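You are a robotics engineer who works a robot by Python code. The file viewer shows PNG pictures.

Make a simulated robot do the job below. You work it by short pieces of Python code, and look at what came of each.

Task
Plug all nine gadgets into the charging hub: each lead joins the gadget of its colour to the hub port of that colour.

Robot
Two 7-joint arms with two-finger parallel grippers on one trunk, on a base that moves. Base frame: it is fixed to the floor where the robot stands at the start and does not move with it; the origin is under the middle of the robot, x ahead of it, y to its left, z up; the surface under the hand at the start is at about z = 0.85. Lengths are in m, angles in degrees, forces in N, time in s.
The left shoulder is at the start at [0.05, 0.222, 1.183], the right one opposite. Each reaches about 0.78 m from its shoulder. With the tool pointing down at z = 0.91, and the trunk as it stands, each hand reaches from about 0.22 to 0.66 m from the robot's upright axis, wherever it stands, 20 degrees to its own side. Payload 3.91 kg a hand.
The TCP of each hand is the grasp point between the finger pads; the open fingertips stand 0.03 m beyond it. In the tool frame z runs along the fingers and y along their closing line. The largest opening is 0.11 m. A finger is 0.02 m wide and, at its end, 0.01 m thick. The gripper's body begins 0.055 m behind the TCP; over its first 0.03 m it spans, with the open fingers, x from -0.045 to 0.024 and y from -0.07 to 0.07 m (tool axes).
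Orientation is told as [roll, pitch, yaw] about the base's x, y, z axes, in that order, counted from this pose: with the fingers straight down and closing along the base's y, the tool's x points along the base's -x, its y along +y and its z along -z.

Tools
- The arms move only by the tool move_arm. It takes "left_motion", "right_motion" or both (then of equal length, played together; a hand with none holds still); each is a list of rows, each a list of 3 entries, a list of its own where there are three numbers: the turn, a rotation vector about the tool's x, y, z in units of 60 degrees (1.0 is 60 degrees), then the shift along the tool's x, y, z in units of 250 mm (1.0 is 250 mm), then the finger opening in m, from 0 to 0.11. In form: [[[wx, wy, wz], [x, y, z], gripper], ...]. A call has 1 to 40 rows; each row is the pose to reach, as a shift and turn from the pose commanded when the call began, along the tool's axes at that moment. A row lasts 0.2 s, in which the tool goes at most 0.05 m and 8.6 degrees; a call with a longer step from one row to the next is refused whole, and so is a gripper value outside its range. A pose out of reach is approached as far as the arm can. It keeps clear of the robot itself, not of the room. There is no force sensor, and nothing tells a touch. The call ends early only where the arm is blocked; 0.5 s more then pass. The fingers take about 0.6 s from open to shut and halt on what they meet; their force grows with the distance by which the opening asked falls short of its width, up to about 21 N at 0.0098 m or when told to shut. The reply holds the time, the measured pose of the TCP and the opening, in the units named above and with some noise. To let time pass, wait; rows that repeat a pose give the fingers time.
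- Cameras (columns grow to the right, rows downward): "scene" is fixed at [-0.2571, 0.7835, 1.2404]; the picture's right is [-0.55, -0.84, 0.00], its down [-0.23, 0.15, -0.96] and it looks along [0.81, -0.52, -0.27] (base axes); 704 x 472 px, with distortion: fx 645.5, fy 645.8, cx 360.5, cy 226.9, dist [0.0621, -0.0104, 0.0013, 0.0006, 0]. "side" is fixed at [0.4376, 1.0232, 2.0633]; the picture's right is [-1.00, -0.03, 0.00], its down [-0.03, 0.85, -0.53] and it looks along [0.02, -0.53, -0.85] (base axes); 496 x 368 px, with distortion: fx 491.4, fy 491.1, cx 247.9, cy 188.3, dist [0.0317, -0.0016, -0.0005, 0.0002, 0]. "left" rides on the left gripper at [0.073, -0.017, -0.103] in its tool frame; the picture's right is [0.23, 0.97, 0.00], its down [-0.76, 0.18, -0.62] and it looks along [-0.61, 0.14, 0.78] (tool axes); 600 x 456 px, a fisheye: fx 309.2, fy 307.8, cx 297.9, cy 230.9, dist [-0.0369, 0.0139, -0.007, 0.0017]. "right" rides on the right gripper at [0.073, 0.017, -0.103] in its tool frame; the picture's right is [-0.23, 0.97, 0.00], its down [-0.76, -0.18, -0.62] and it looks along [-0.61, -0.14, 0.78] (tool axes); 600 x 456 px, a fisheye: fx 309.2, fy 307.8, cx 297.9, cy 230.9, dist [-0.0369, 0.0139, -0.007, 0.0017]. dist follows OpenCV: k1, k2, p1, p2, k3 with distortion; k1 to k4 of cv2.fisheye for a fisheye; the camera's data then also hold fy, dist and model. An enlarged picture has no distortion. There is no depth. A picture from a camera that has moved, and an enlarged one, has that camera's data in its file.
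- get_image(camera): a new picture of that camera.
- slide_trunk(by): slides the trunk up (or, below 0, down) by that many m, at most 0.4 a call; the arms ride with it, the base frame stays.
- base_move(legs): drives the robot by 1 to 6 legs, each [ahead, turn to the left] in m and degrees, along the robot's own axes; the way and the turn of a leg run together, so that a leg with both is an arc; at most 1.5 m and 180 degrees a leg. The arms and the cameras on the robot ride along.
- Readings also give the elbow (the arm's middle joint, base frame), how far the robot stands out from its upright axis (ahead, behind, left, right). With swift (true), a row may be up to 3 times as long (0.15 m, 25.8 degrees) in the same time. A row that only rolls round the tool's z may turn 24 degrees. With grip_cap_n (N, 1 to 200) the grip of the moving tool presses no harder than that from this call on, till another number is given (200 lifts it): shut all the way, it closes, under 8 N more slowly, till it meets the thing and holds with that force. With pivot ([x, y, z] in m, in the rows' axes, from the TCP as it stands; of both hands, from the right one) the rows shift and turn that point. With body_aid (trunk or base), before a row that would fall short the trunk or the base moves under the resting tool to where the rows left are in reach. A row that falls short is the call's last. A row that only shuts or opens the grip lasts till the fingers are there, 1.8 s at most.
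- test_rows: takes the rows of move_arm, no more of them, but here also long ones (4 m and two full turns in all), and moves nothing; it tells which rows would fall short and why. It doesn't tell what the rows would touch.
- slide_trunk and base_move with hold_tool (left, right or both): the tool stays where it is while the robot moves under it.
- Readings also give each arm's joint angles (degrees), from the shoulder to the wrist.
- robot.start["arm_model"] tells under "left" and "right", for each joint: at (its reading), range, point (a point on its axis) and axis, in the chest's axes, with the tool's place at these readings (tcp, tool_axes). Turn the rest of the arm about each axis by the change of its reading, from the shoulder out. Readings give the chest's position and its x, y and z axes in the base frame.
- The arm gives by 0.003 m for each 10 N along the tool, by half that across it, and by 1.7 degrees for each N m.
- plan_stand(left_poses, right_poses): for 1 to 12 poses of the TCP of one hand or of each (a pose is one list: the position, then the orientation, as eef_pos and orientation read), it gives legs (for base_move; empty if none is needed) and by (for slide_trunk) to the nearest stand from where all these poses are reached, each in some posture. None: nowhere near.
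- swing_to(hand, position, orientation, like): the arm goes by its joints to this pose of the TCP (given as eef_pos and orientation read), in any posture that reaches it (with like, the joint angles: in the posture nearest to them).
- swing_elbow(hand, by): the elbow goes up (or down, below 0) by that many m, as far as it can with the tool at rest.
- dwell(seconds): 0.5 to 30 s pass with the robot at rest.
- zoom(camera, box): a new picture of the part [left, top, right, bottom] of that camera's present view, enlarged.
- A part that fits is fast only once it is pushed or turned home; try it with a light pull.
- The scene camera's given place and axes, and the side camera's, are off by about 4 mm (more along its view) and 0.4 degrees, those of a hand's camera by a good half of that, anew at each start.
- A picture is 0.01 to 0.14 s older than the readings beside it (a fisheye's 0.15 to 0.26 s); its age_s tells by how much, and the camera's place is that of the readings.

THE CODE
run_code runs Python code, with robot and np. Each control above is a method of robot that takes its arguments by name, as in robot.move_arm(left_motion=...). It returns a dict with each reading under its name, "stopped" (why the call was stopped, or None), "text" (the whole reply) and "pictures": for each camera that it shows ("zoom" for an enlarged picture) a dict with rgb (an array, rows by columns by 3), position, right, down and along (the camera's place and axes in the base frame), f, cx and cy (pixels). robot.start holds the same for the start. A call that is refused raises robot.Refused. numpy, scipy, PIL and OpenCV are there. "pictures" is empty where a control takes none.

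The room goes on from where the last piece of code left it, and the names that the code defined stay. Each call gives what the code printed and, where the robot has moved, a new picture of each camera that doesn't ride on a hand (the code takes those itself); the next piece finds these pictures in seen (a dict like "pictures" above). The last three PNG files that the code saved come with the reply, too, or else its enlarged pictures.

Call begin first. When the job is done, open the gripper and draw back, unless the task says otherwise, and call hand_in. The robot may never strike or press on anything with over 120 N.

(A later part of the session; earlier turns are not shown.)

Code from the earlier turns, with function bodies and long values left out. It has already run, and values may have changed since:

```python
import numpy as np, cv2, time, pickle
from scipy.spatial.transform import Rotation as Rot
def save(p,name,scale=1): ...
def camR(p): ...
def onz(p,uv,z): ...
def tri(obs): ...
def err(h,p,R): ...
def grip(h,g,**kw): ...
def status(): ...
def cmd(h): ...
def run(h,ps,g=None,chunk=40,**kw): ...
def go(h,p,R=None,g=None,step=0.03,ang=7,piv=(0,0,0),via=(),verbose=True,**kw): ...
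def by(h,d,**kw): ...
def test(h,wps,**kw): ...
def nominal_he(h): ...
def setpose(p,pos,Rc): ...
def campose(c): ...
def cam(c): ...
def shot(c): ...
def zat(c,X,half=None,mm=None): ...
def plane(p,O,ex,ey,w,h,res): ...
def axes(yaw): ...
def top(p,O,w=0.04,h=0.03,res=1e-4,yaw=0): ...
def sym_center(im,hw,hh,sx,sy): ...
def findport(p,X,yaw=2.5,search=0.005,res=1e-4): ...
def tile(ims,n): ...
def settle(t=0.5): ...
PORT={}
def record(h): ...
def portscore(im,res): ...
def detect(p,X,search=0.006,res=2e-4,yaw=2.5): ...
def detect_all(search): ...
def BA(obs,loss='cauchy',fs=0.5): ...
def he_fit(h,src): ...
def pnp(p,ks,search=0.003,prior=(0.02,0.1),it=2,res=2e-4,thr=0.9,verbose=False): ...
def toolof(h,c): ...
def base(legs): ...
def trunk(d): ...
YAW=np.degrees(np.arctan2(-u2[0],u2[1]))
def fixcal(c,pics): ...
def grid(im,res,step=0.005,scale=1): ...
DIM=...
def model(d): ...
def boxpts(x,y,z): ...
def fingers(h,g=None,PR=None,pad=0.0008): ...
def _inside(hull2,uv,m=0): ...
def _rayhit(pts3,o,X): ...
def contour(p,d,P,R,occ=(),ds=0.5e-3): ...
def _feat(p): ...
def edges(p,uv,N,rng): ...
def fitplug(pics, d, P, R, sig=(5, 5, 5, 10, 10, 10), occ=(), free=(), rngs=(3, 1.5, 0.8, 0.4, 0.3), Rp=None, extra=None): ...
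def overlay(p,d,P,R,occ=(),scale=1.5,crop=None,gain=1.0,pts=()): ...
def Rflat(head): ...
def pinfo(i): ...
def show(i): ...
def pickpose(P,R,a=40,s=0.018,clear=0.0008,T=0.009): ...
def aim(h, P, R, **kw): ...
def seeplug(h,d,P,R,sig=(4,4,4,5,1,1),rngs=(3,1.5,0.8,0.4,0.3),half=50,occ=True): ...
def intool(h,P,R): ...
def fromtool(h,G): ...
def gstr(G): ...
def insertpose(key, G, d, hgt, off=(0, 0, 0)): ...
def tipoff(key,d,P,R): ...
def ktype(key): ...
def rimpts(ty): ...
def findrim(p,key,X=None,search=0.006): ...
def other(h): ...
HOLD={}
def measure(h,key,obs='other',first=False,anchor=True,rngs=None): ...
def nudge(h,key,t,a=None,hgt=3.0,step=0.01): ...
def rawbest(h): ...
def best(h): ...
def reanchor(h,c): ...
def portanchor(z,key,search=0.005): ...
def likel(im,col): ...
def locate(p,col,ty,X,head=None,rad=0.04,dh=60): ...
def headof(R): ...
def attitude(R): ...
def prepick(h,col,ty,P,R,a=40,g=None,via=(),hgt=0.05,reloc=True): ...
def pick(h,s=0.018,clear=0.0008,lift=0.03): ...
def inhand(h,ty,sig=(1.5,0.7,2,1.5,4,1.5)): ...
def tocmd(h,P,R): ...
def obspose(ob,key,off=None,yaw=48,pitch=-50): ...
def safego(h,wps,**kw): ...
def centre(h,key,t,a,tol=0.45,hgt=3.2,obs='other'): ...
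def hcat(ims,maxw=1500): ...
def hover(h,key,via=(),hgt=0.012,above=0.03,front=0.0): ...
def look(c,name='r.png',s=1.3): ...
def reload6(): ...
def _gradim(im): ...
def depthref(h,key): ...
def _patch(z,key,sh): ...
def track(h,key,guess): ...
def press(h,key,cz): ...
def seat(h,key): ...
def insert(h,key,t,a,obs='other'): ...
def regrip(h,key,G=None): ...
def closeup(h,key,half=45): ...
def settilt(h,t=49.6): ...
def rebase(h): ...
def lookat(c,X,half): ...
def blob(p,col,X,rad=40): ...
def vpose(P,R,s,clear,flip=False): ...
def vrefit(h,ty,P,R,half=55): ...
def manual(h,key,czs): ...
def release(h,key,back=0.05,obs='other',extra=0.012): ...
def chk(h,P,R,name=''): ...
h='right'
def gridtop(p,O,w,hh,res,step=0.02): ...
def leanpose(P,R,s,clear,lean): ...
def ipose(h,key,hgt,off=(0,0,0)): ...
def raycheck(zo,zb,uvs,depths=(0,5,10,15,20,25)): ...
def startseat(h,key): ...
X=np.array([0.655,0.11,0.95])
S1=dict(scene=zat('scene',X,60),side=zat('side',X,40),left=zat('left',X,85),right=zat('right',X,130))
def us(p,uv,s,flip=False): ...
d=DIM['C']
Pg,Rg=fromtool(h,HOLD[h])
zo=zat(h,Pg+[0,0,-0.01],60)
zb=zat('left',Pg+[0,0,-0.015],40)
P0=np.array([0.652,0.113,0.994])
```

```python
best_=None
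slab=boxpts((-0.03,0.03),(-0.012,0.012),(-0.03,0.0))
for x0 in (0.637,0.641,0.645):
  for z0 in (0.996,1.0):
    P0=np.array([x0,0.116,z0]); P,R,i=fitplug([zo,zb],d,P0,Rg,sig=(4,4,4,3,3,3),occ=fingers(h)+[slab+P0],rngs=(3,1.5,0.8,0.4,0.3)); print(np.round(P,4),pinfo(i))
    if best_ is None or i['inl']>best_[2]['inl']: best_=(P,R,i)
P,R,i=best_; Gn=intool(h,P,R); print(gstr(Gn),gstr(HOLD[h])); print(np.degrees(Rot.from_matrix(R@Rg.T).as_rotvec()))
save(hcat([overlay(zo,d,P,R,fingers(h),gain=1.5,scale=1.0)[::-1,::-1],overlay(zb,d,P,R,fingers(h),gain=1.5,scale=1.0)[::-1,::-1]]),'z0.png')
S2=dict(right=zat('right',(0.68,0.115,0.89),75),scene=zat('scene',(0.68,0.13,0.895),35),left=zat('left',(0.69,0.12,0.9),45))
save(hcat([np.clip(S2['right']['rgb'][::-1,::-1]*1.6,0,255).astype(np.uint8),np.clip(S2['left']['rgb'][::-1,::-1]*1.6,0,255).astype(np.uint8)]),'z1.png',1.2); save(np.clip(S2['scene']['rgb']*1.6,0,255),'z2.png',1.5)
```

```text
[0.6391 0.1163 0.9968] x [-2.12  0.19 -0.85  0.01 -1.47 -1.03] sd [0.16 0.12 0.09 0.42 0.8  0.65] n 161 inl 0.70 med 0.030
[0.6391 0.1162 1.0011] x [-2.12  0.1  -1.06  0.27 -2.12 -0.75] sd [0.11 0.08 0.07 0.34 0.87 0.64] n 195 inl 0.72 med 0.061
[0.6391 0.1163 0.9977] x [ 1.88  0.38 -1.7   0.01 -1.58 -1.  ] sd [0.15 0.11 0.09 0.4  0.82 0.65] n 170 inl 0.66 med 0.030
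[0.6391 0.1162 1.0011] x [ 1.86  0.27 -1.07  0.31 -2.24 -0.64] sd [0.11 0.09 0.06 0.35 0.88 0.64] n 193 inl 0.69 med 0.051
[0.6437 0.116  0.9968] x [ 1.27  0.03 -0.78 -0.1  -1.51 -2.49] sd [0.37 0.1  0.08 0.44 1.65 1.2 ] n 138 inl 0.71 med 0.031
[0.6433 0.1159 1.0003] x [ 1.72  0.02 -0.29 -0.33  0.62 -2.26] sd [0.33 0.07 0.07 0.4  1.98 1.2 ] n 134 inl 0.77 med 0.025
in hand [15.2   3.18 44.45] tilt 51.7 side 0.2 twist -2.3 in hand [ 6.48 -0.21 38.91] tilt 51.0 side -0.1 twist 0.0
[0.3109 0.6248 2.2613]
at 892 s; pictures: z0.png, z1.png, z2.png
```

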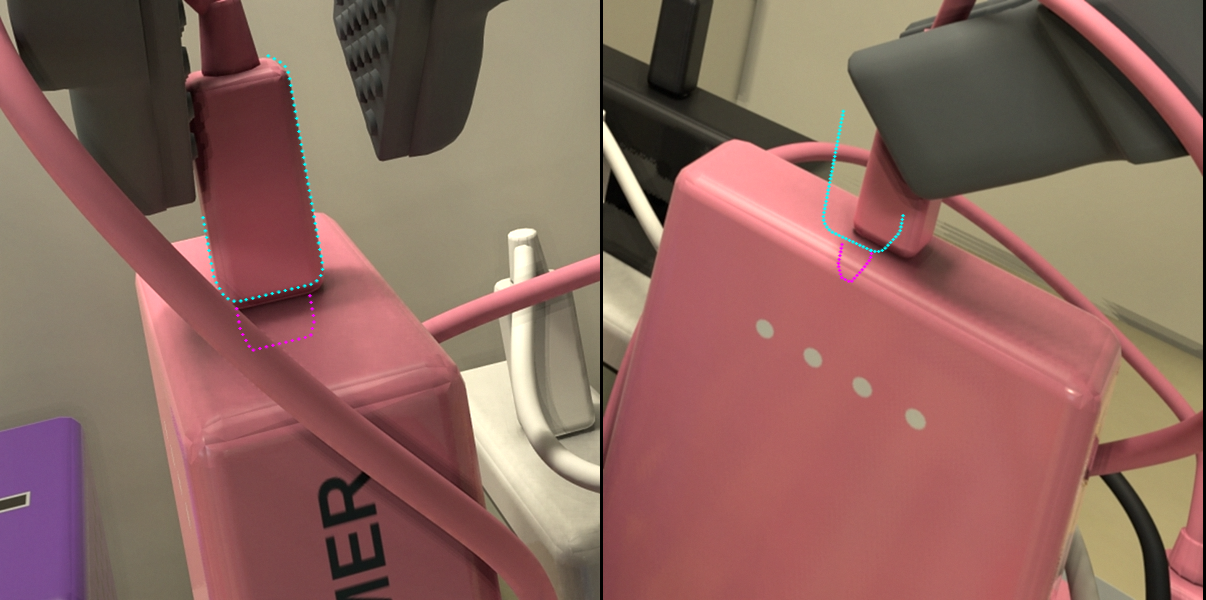

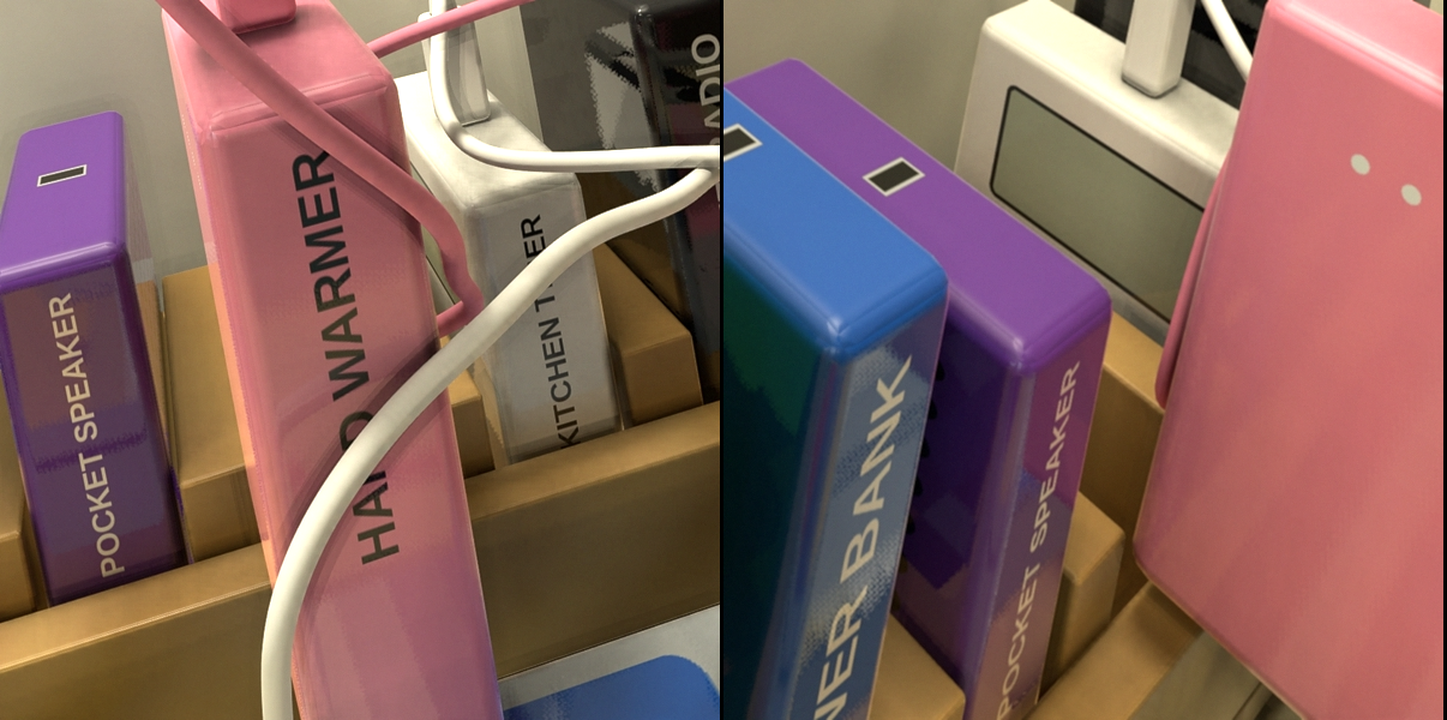

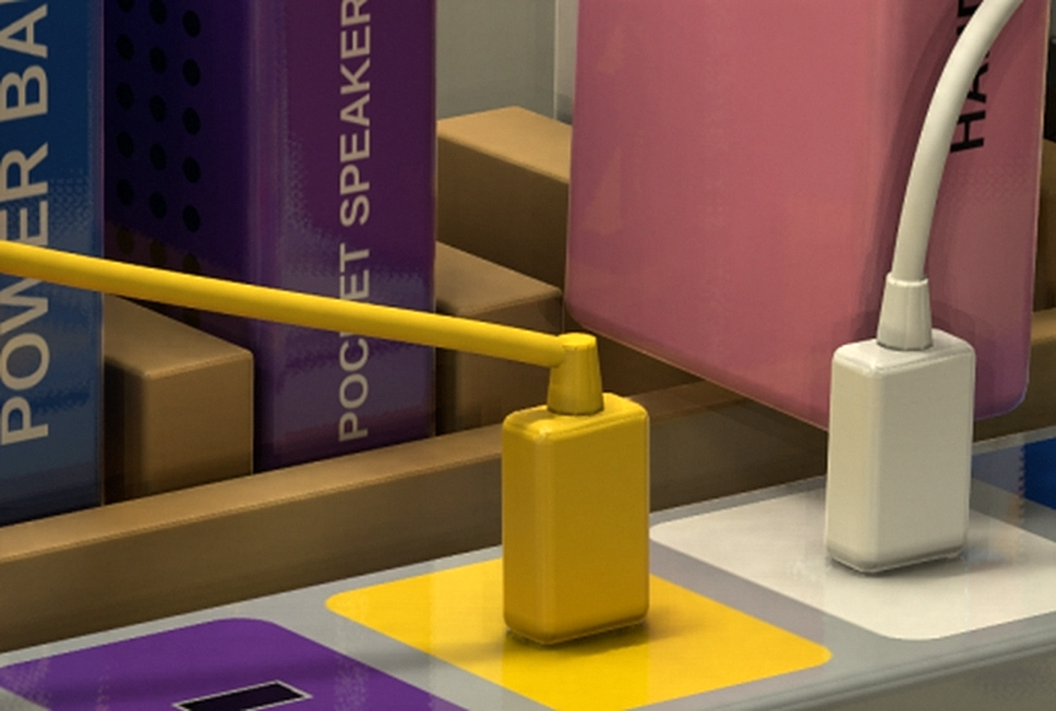

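```python
print(grip(h,0.0)); settle(1.0)
zo=zat(h,Pg+[0,0,-0.01],60); zb=zat('left',Pg+[0,0,-0.015],40)
res=[]
for x0 in (0.637,0.640):
  for z0 in (0.997,1.001):
    P0=np.array([x0,0.1125,z0]); P,R,i=fitplug([zo,zb],d,P0,Rg,sig=(3,3,3,3,3,3),occ=fingers(h)+[slab+P0],rngs=(3,1.5,0.8,0.4,0.3)); print(np.round(P,4),pinfo(i)); res.append((i['inl']*i['n'],P,R))
_,P,R=max(res,key=lambda r:r[0]); Gn=intool(h,P,R); print(gstr(Gn))
save(hcat([overlay(zo,d,P,R,fingers(h),gain=1.5,scale=1.0)[::-1,::-1],overlay(zb,d,P,R,fingers(h),gain=1.5,scale=1.0)[::-1,::-1]]),'z0.png')
X=np.array([0.655,0.11,0.955]); S1=dict(scene=zat('scene',X,60),left=zat('left',X,85),right=zat('right',X,130)); save(hcat([S1['scene']['rgb'],S1['left']['rgb'][::-1,::-1]]),'z1.png')
```

```text
0.011
[0.6396 0.1132 0.997 ] x [-2.63  0.56 -0.05 -0.54 -1.86 -2.18] sd [0.15 0.2  0.09 1.1  0.8  0.65] n 140 inl 0.66 med 0.035
[0.6396 0.1131 1.0014] x [-2.58  0.49 -0.4  -1.47 -2.29 -1.77] sd [0.09 0.14 0.08 1.28 0.81 0.63] n 139 inl 0.81 med 0.056
[0.6396 0.1132 0.997 ] x [ 0.35  0.68  0.   -0.51 -1.95 -2.15] sd [0.21 0.23 3.   1.07 0.83 0.66] n 102 inl 0.68 med 0.033
[0.6396 0.1131 1.0014] x [ 0.41  0.61 -0.39 -1.38 -2.33 -1.74] sd [0.09 0.14 0.08 1.27 0.81 0.63] n 139 inl 0.82 med 0.052
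in hand [16.46  0.28 40.48] tilt 48.7 side 1.3 twist -1.6
at 894 s; pictures: scene, side, z0.png, z1.png
```

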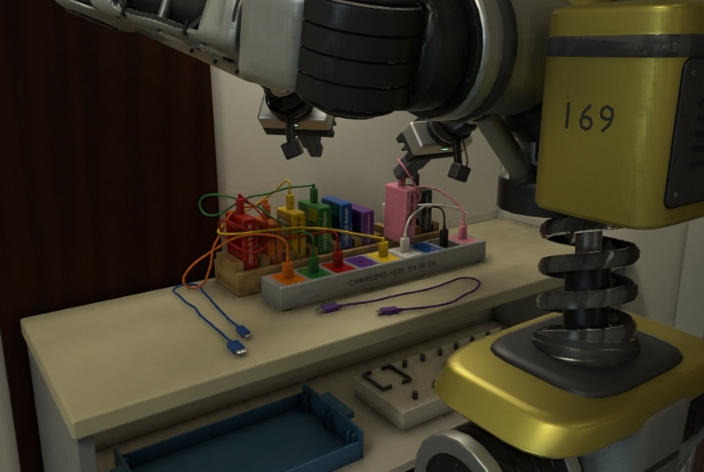

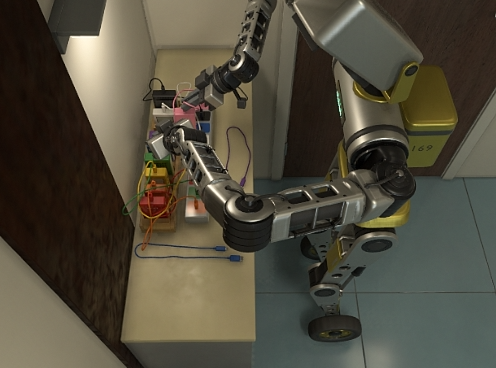

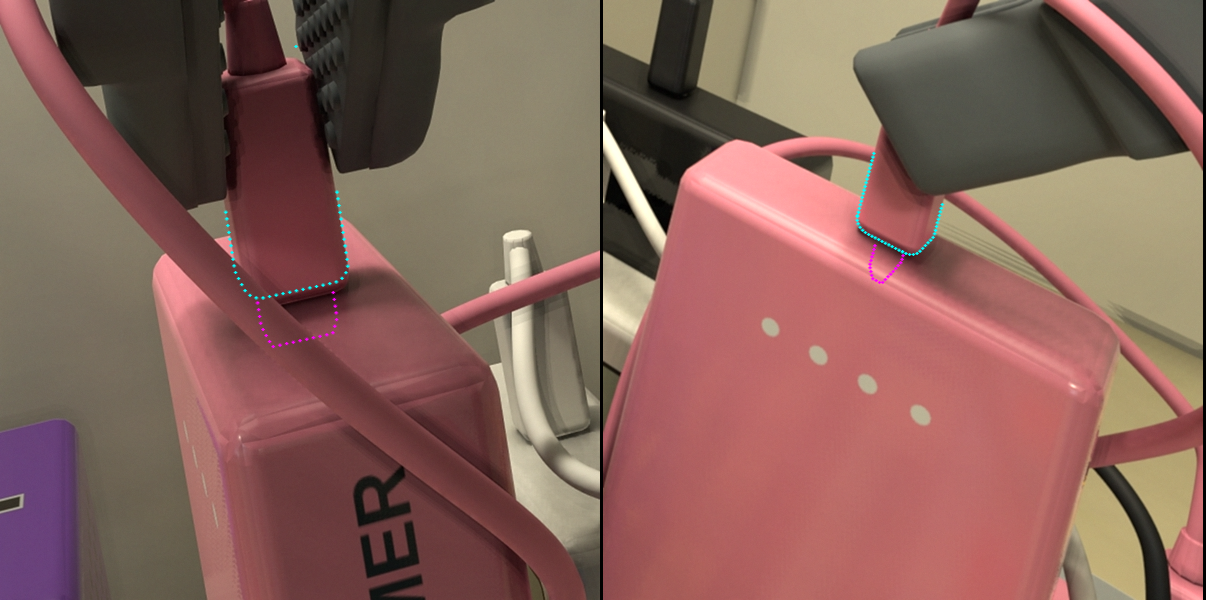

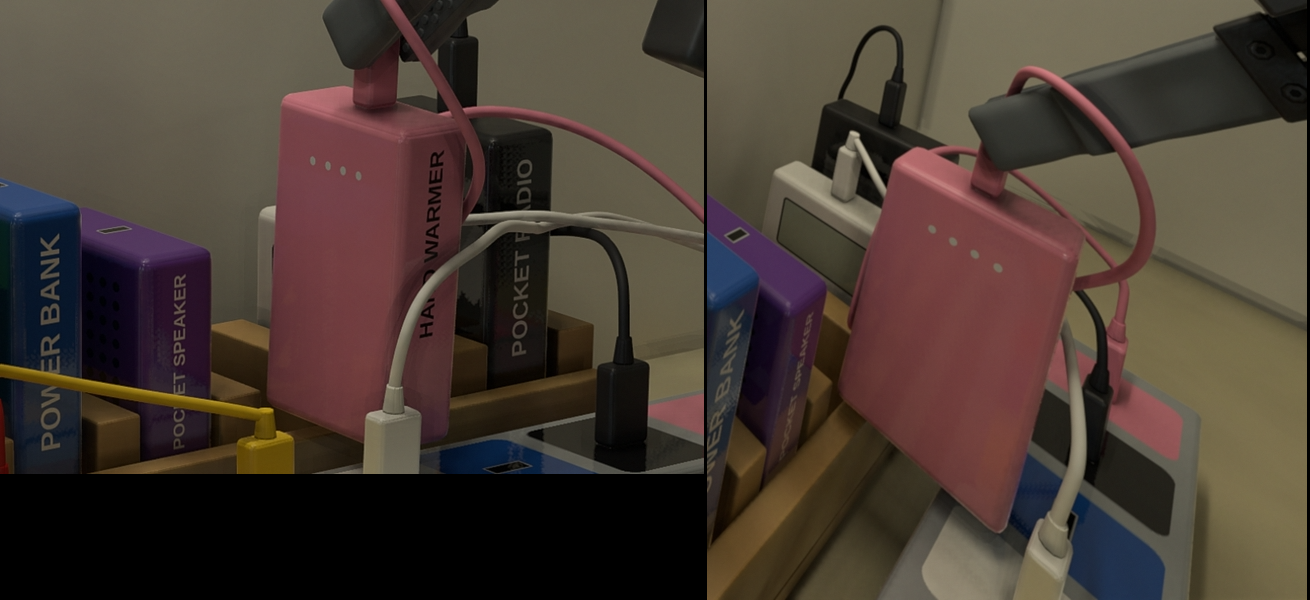

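```python
GD=dict(W=25,T=58,L=97,r=3,w=1,t=1,l=0.1,lc=0.05,ci=0.1)
Pplug,Rplug=P.copy(),R.copy()
Pb=Pplug+Rplug[:,2]*0.097
pics=[S1['left'],S1['right'],S1['scene']]
Pq,Rq,i=fitplug(pics[:2],GD,Pb,Rplug,sig=(3,3,3,3,3,3),free=('W','T','L'),rngs=(4,3,2,1.5,0.8,0.5)); print(Pq,pinfo(i),i['d']); GD=i['d']
Pq,Rq,i=fitplug(pics[:2],GD,Pq,Rq,sig=(3,3,3,3,3,3),free=('W','T','L','r'),rngs=(2,1.5,0.8,0.5)); print(Pq,pinfo(i),i['d']); GD=i['d']
print('top centre',Pq-Rq[:,2]*GD['L']*1e-3,'axis',Rq[:,2],'yaw',np.degrees(np.arctan2(-Rq[0,1],Rq[1,1])))
save(hcat([overlay(p,GD,Pq,Rq,gain=1.4,scale=1.0)[::(-1 if p is not pics[2] else 1),::(-1 if p is not pics[2] else 1)] for p in pics]),'z0.png')
```

```text
[0.6429 0.1149 0.9024] x [ 0.13 -1.43  2.08  0.91  0.13 -1.07  2.5  -0.84  1.68] sd [0.02 0.02 0.03 0.03 0.02 0.05 0.04 0.03 0.04] n 1898 inl 0.71 med 0.077 {'W': np.float64(27.4998639294231), 'T': np.float64(57.159206697901155), 'L': np.float64(98.67925453548064), 'r': 3, 'w': 1, 't': 1, 'l': 0.1, 'lc': 0.05, 'ci': 0.1}
[0.643  0.1148 0.9019] x [-0.08 -0.1   0.44  0.01 -0.   -0.04  0.2   0.21  0.62  0.78] sd [0.02 0.03 0.07 0.03 0.02 0.05 0.05 0.04 0.1  0.11] n 1900 inl 0.72 med 0.084 {'W': np.float64(27.70165160868629), 'T': np.float64(57.37366509736065), 'L': np.float64(99.29852847058476), 'r': np.float64(3.7845189475846457), 'w': 1, 't': 1, 'l': 0.1, 'lc': 0.05, 'ci': 0.1}
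top centre [0.6397 0.1132 1.0012] axis [ 0.0334  0.0165 -0.9993] yaw 5.4260487734787
at 894 s; pictures: z0.png
```

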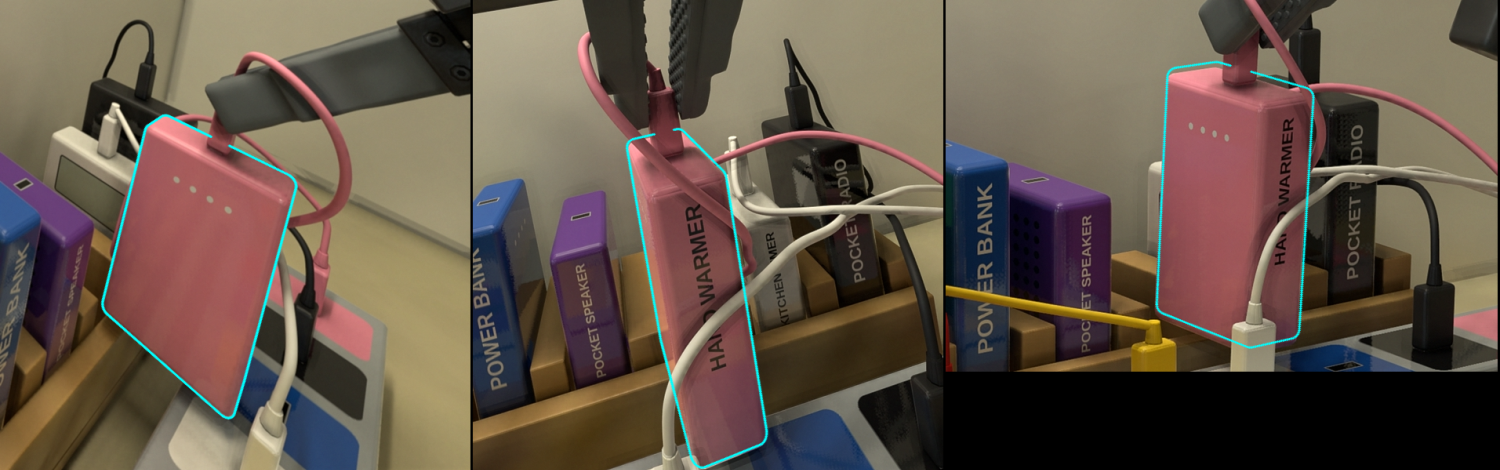

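```python
for c in ('right','left'):
    z=zat(c,PORT['g_purple'],36); z2,sh,s_,v=portanchor(z,'g_purple',0.006); print(c,np.round(sh*1000,2),s_)
Xk,e=tri([(S2['scene'],us(S2['scene'],(560,290),1.5)),(S2['left'],us(S2['left'],(400,532),1.2,True))]); print('div front right top',Xk,e); zt=Xk[2]
for nm,uv in [('front-left',(180,490)),('back-left',(165,275)),('next div front-right',(480,398))]:
    print(nm,np.round(onz(S2['right'],us(S2['right'],uv,1.2,True),zt),4))
for nm,uv in [('div2 back-left',(437,147)),('div2 back-right',(515,105)),('div0 front-right',(252,349)),('div0 front-left',(145,375))]:
    print(nm,np.round(onz(S2['scene'],us(S2['scene'],uv,1.5),zt),4))
try: print(list(pickle.load(open('pics/x','rb'))))
except Exception as ex: pass
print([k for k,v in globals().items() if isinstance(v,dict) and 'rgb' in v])
```

```text
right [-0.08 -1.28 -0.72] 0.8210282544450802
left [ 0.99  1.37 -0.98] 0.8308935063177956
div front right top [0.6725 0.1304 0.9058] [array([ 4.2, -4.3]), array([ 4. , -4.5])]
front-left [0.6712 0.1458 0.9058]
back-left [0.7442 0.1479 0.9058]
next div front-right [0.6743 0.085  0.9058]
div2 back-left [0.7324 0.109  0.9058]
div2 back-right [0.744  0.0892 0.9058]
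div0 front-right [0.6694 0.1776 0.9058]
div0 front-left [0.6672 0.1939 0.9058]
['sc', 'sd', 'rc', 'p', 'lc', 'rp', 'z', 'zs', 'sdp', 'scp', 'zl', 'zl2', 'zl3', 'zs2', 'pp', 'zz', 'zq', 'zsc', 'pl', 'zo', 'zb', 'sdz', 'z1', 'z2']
at 894 s; pictures: 1912_zoom.png, 1913_zoom.png
```

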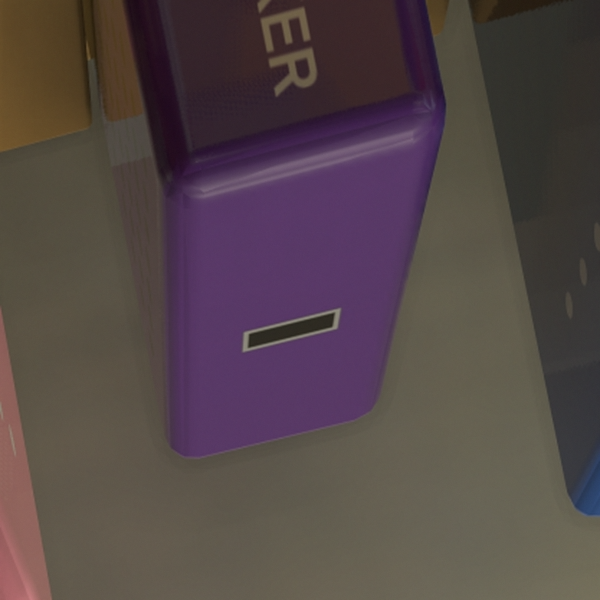

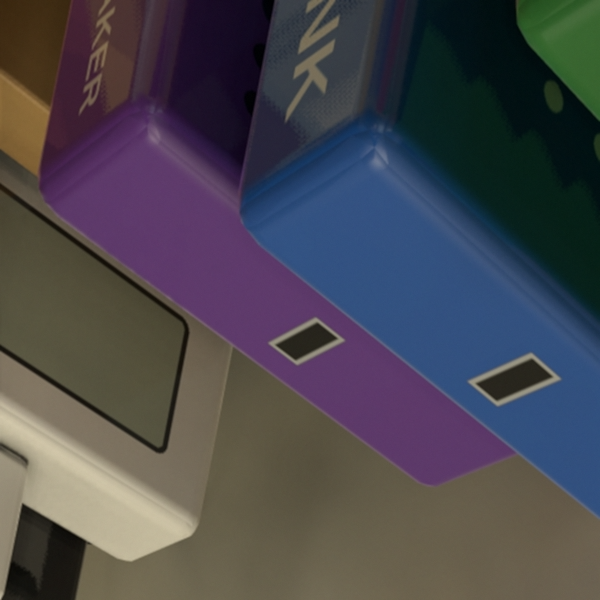

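```python
Gg=intool(h,Pq,Rq); fx,fy=axes(YAW); Rup=np.c_[-fx,fy,[0,0,-1.]]; print(np.round(Rq,2))
Bt=PORT['g_pink']-[0,0,GD['L']*1e-3]; print('target bottom',Bt)
def gpose(B):
    Rt=Rup@Gg[1].T; return tocmd(h,np.array(B)-Rt@Gg[0],Rt)
def gmeasure():
    Pe,Re=fromtool(h,Gg); pics=[]
    for c,half in (('right',125),('left',75)):
        z=zat(c,PORT['g_purple'],36); z2,sh,s_,v=portanchor(z,'g_purple',0.006)
        q=zat(c,Pe+[0,0,0.05],half); q=setpose(q,q['position']+(sh if s_>0.5 else 0),camR(q).T); pics.append(q)
        if c=='right': Pe=Pe+sh
        print(c,np.round(sh*1000,1),'%.2f'%s_,end='; ')
    P,R,i=fitplug(pics,GD,Pe,Re,sig=(2,2,2,1.5,1.5,1.5),rngs=(2.5,1.5,0.8,0.5))
    dv=P-Bt; an=np.degrees(Rot.from_matrix(R@Rup.T).as_rotvec()); print('\nbottom off',np.round(np.array([dv@fx,dv@fy,dv[2]])*1000,1),'ang',np.round(an,1),'inl %.2f'%i['inl'])
    ims=[overlay(p,GD,P,R,gain=1.4,scale=1.1)[::-1,::-1] for p in pics]
    return P,R,ims
safego(h,[gpose([0.645,0.1135,0.914]),gpose([Bt[0],Bt[1],0.914])],step=0.006,ang=2); settle(1.0)
Pm,Rm,ims=gmeasure(); save(hcat(ims),'z0.png'); save(zat('scene',(0.70,0.115,0.94),50),'z1.png',1.3)
```

```text
[[-0.99 -0.09  0.03]
 [-0.09  1.    0.02]
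 [-0.03  0.01 -1.  ]]
target bottom [0.7105 0.116  0.8588]
right cmd [0.6924 0.1153 1.0492] [ -0.7 -48.9   0.2] err [2.68 0.29 0.72] [ 0.12  0.52 -0.16] gap 0.0109 q [  90.1   48.6 -101.3  113.4   36.5  -67.6   83.4] elb [ 0.43 -0.14  1.23]
right [ 0.3 -0.8  0.1] 0.90; left [ 1.   1.4 -1. ] 0.88; 
bottom off [ 3.5  0.6 52.9] ang [ 1.1 -0.1  0.3] inl 0.53
at 898 s; pictures: scene, side, z0.png, z1.png
```

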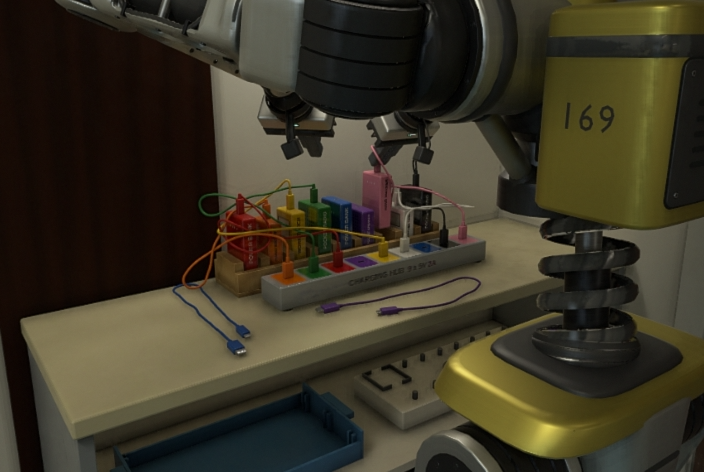

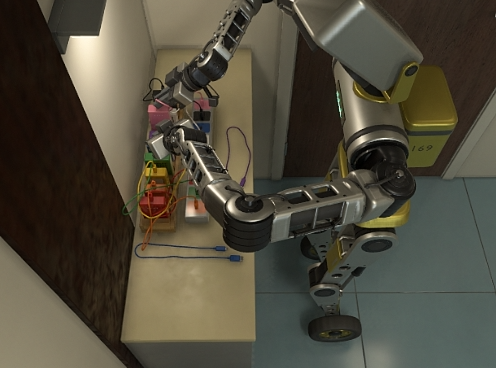

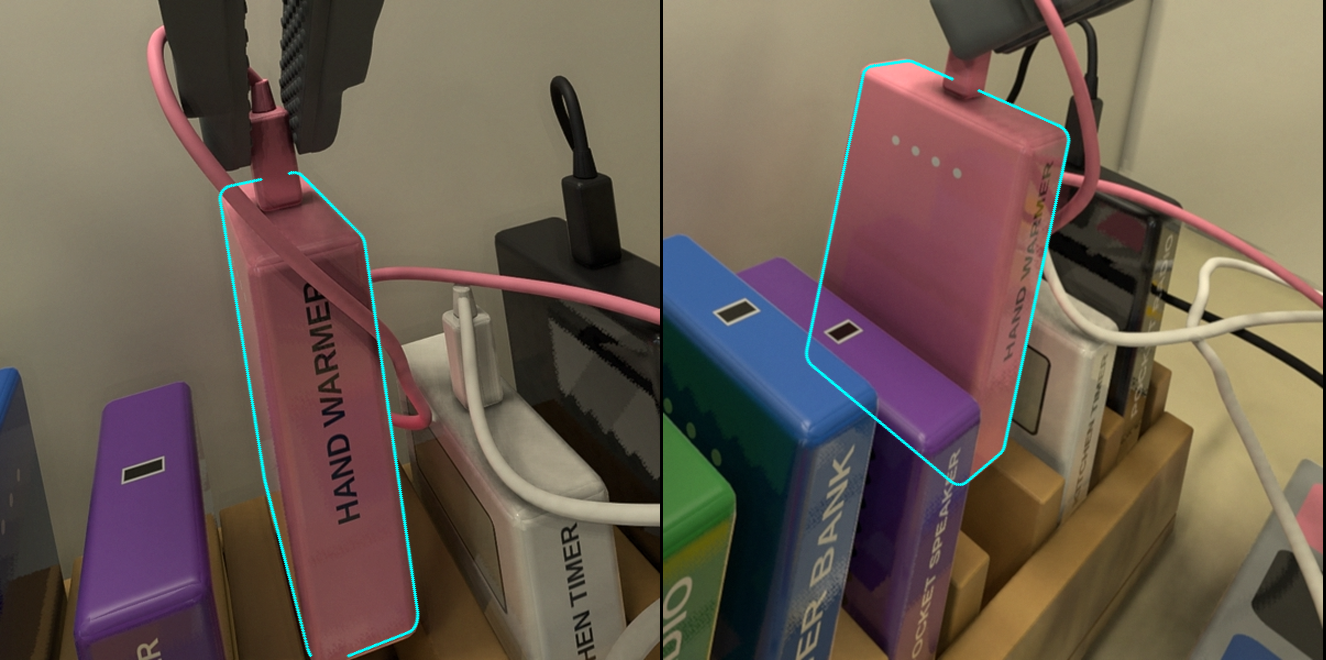

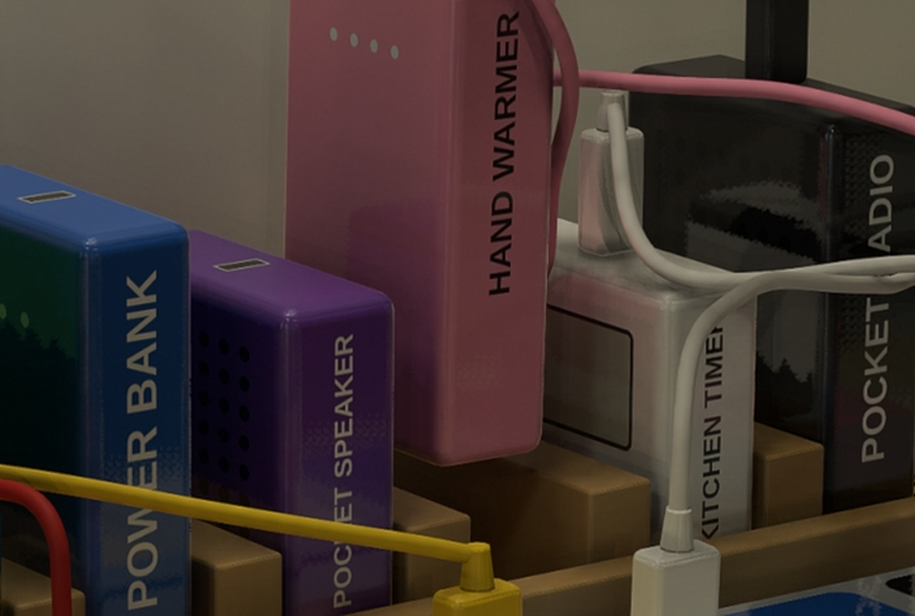

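```python
Pc,Rc=cmd(h); Rn=Rot.from_rotvec(np.radians([-0.9,0.1,-0.3])).as_matrix()@Rc
go(h,Pc+Rc@Gg[0]-0.0033*fx-0.0005*fy-Rn@Gg[0],Rn,step=0.003); settle()
Pm,Rm,ims=gmeasure(); e0=err(h,*cmd(h))[0][2]; out=[]
for k in range(4):
    by(h,(0,0,-0.004),step=0.002,verbose=False); settle(); lag=err(h,*cmd(h))[0][2]-e0; print('lag %.1f'%lag)
    out.append(np.clip(zat('right',(0.68,0.115,0.905),45)['rgb'][::-1,::-1]*1.7,0,255).astype(np.uint8))
    if lag>2.2: break
Pm,Rm,ims=gmeasure(); save(hcat(out),'z0.png',0.65); save(zat('scene',(0.70,0.115,0.93),45),'z1.png',1.3)
```

```text
right cmd [0.6894 0.1169 1.0492] [ -2.  -48.8   0.9] err [ 0.3  -0.44  2.81] [-0.18  0.81 -0.32] gap 0.0109 q [  90.3   47.8 -101.4  113.9   36.5  -69.7   83.7] elb [ 0.43 -0.14  1.23]
right [-0.2 -0.1 -0.2] 0.90; left [ 1.1  1.1 -0.5] 0.88; 
bottom off [-0.8  0.4 52.3] ang [ 0.2  0.1 -0.1] inl 0.52
lag -1.6
Traceback (most recent call last):
  File "code177", line 6, in <module>
    out.append(np.clip(zat('right',(0.68,0.115,0.905),45)['rgb'][::-1,::-1]*1.7,0,255).astype(np.uint8))
                       ~~~~~~~~~~~~~~~~~~~~~~~~~~~~~~~~~~^^^^^^^
TypeError: 'NoneType' object is not subscriptable
at 900 s; pictures: scene, side, 1926_zoom.png, 1927_zoom.png, 1928_zoom.png
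```

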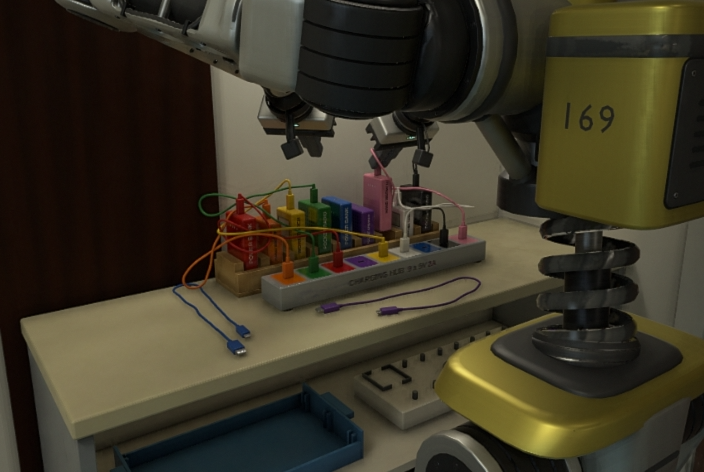

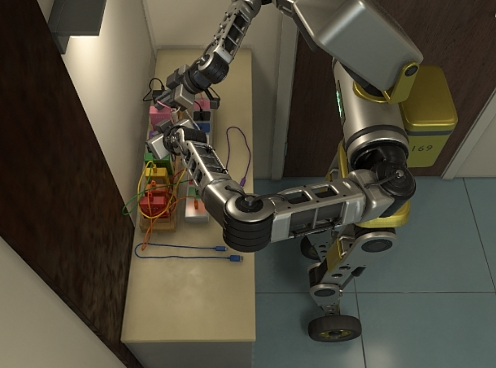

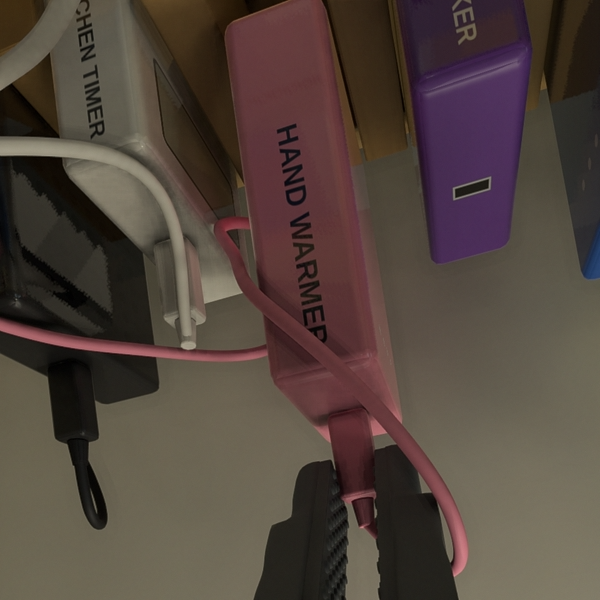

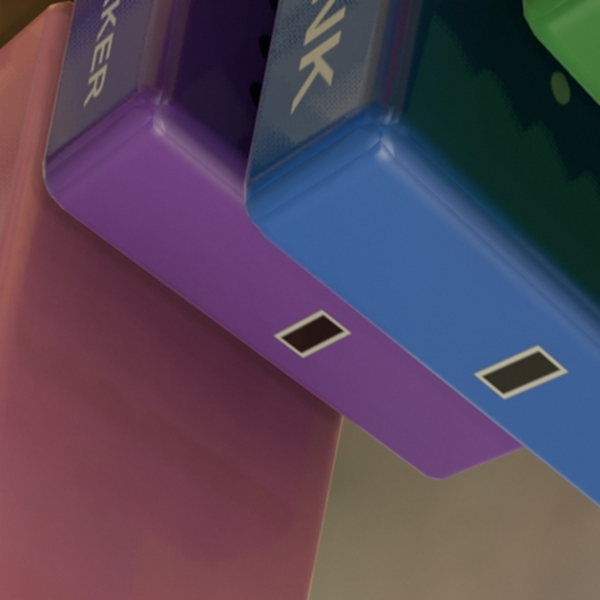

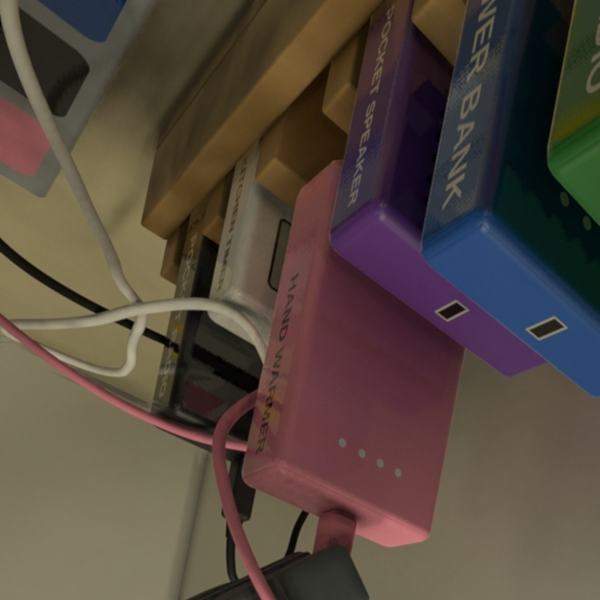

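```python
e0=err(h,*cmd(h))[0][2]; out=[]
for k in range(4):
    by(h,(0,0,-0.004),step=0.002,verbose=False); settle(); lag=err(h,*cmd(h))[0][2]-e0; print('lag %.1f'%lag)
    out.append(np.clip(zat('scene',(0.68,0.115,0.905),22)['rgb']*1.7,0,255).astype(np.uint8))
    if lag>2.8: break
Pm,Rm,ims=gmeasure(); save(tile(out,2),'z0.png',0.75); save(hcat(ims),'z1.png',0.8)
```

```text
lag 3.1
right [ 0.5 -0.1  0.7] 0.89; left [ 0.9  1.  -0.5] 0.87; 
bottom off [-0.7  0.9 47.2] ang [ 0.2  0.5 -0.5] inl 0.53
at 902 s; pictures: scene, side, z0.png, z1.png
```

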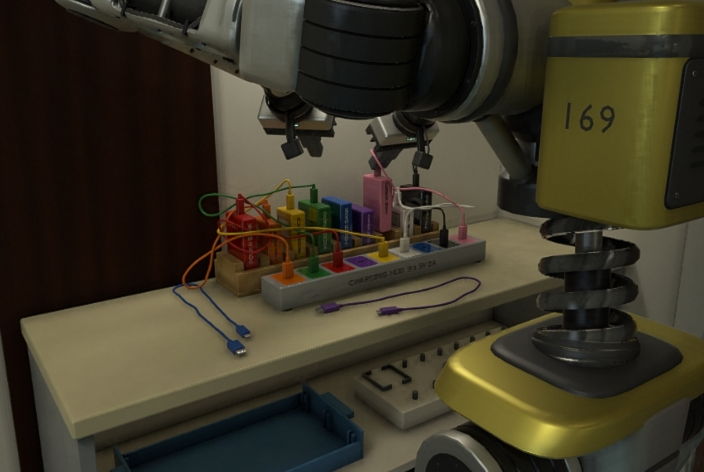

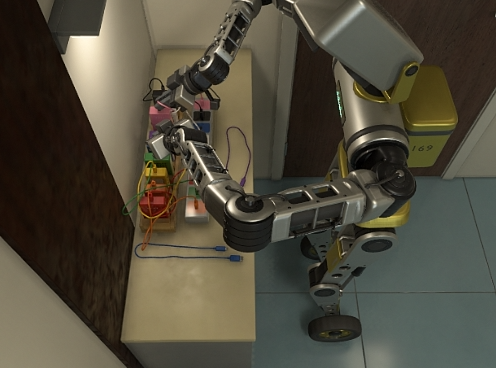

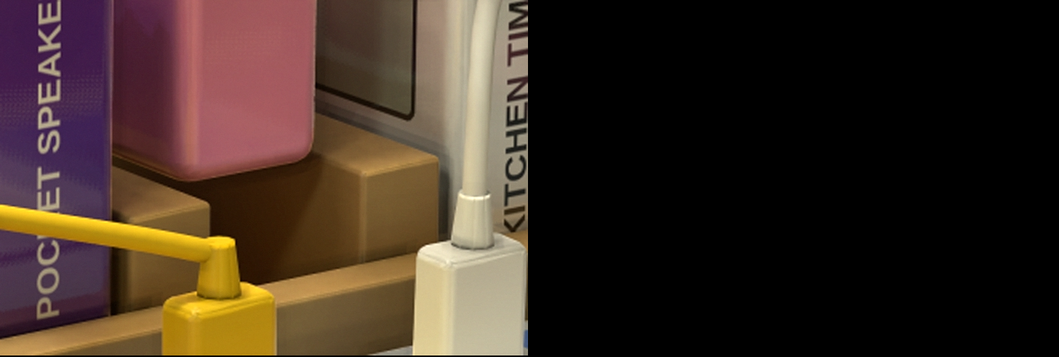

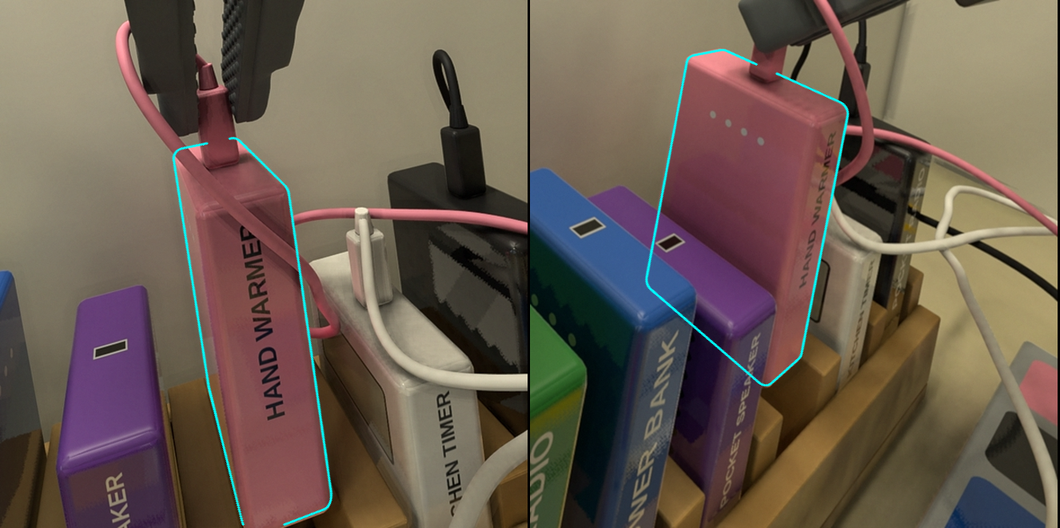

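```python
by(h,(0,0,0.0035),step=0.002); settle()
Pm,Rm,ims=gmeasure()
z=zat('right',PORT['g_purple'],36); z2,sh,s_,v=portanchor(z,'g_purple',0.006)
q=zat('right',(0.70,0.115,0.905),60); q=setpose(q,q['position']+sh,camR(q).T)
im=np.clip(top(q,(0.7105,0.116,0.9058),0.075,0.09,1.25e-4,YAW)*2.2,0,255).astype(np.uint8); H_,W_=im.shape[:2]
for k in range(-30,31,5): cv2.line(im,(W_//2-k*8,0),(W_//2-k*8,14),(255,255,0),1); cv2.putText(im,str(k),(W_//2-k*8-8,28),0,0.4,(255,255,0),1)
for k in (-14,14): 
    for v in range(0,H_,12): cv2.circle(im,(W_//2-k*8,v),1,(0,255,0),-1)
save(hcat([im,np.clip(q['rgb'][::-1,::-1]*2.2,0,255).astype(np.uint8)]),'z0.png')
```

```text
right cmd [0.6894 0.1169 1.0447] [ -2.  -48.8   0.9] err [2.1  0.96 0.91] [-0.11  0.71 -0.24] gap 0.0109 q [  89.4   47.6 -101.4  113.6   35.7  -69.5   84. ] elb [ 0.43 -0.14  1.23]
right [-0.  0. -0.] 0.89; left [ 0.7  1.4 -1.2] 0.87; 
bottom off [-0.5  0.7 47.4] ang [ 0.2  0.3 -0.3] inl 0.48
at 903 s; pictures: scene, side, z0.png
```

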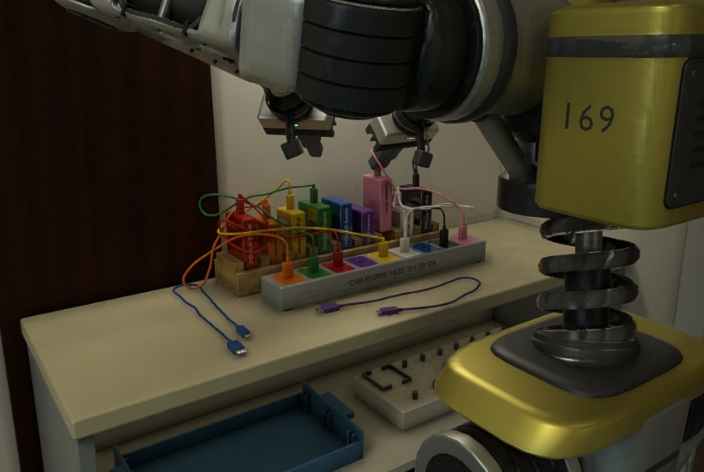

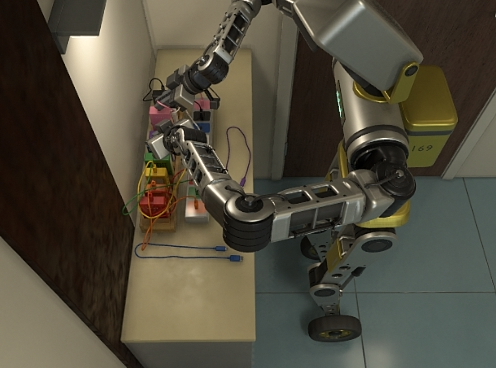

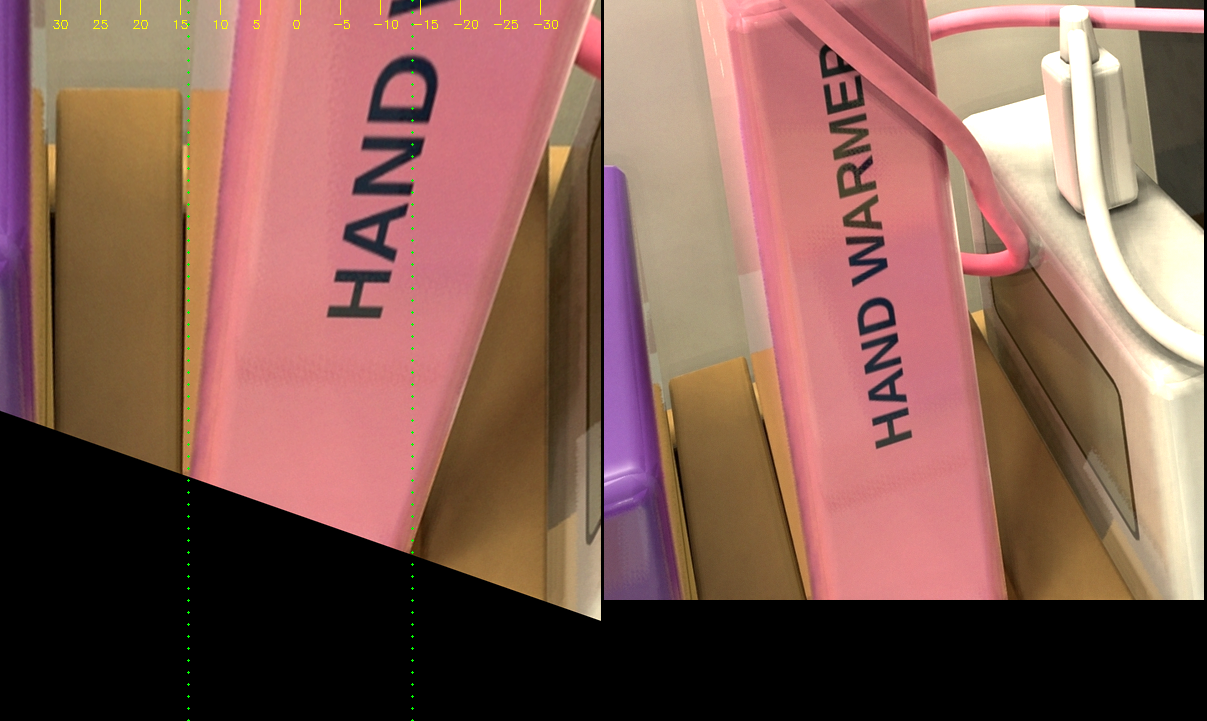

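```python
by(h,(0,0,0.002),step=0.002,verbose=False); by(h,-0.0012*fy,step=0.002,verbose=False); settle()
Pm,Rm,ims=gmeasure(); e0=err(h,*cmd(h))[0][2]; print(e0)
for k in range(3):
    by(h,(0,0,-0.003),step=0.0015,verbose=False); settle(); lag=err(h,*cmd(h))[0][2]-e0; print('lag %.1f'%lag)
    if lag>2.8: break
Pm,Rm,ims=gmeasure(); save(np.clip(zat('scene',(0.68,0.115,0.905),22)['rgb']*1.7,0,255),'z0.png'); save(hcat(ims),'z1.png',0.8)
```

```text
right [ 0.2 -0.2  0.2] 0.89; left [ 1.   1.4 -1. ] 0.88; 
bottom off [ 0.6 -0.7 49.3] ang [ 0.4  0.2 -0.3] inl 0.52
0.41
lag 1.1
lag 0.7
lag 1.5
right [-0.1  0.5 -0.1] 0.90; left [ 1.   1.4 -1. ] 0.87; 
bottom off [-1. -0. 41.] ang [ 0.1 -0.  -0.7] inl 0.57
at 908 s; pictures: scene, side, z0.png, z1.png
```

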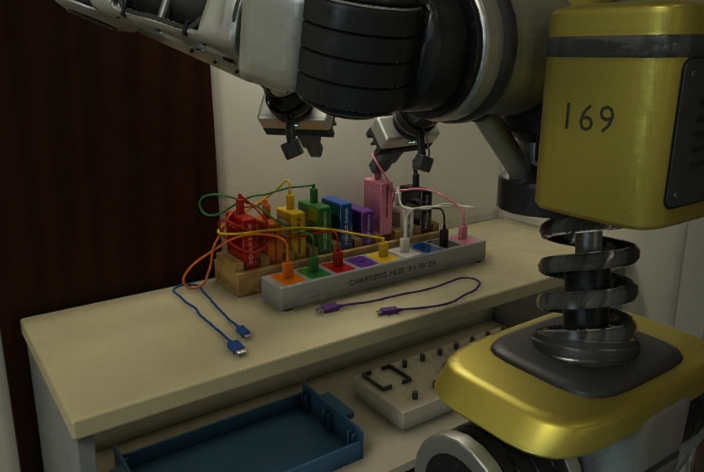

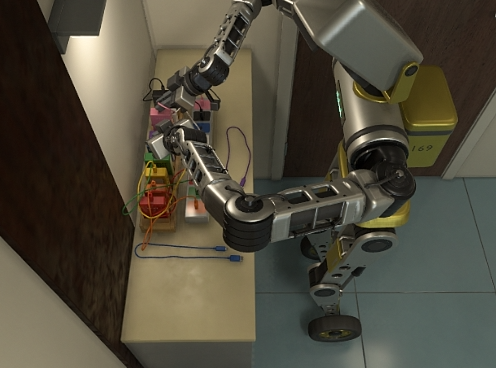

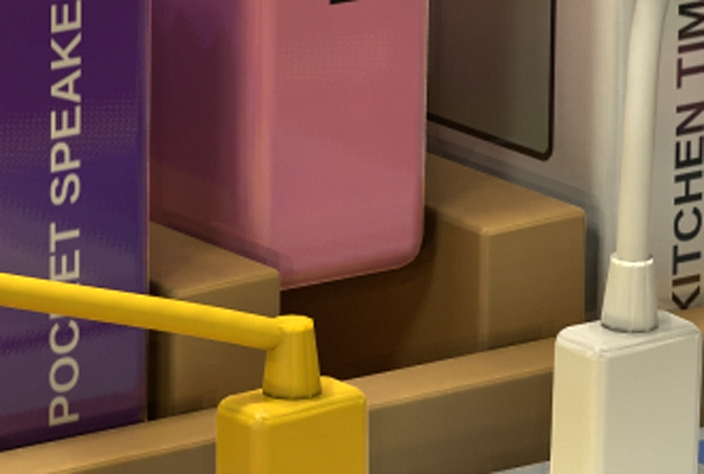

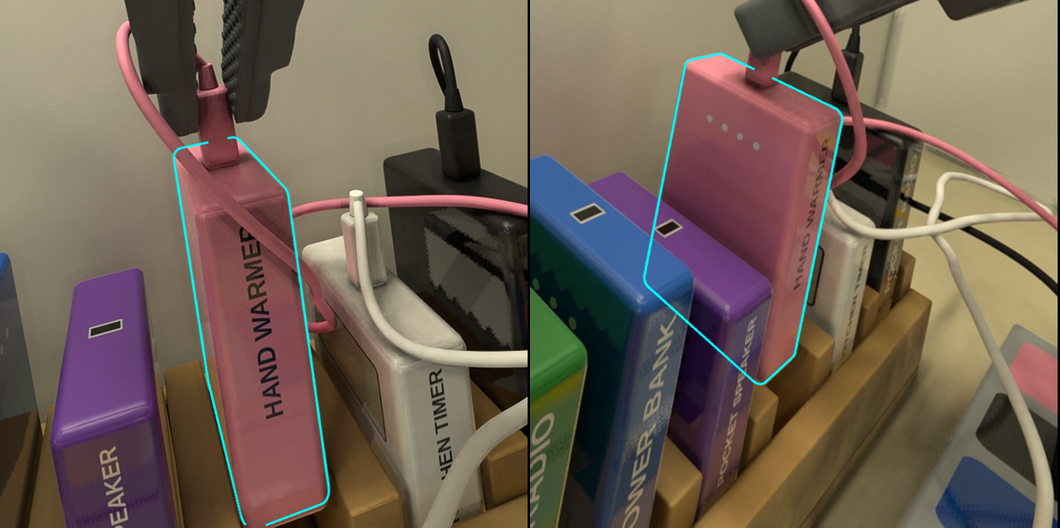

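```python
for k in range(6):
    by(h,(0,0,-0.006),step=0.002,verbose=False); settle(); lag=err(h,*cmd(h))[0][2]-e0; print('lag %.1f'%lag)
    if lag>3.3: break
Pm,Rm,ims=gmeasure(); save(hcat(ims),'z1.png'); save(zat('scene',(0.70,0.115,0.94),50),'z0.png',1.3)
```

```text
lag 1.0
lag 1.0
lag 1.0
lag 1.1
lag -0.6
lag 1.9
right [ 0.1 -0.2  0.1] 0.84; left [ 0.7  0.8 -0.4] 0.84; 
bottom off [ 0.6 -4.3  5. ] ang [-1.8 -1.2 -0.8] inl 0.36
at 917 s; pictures: scene, side, z1.png, z0.png
```

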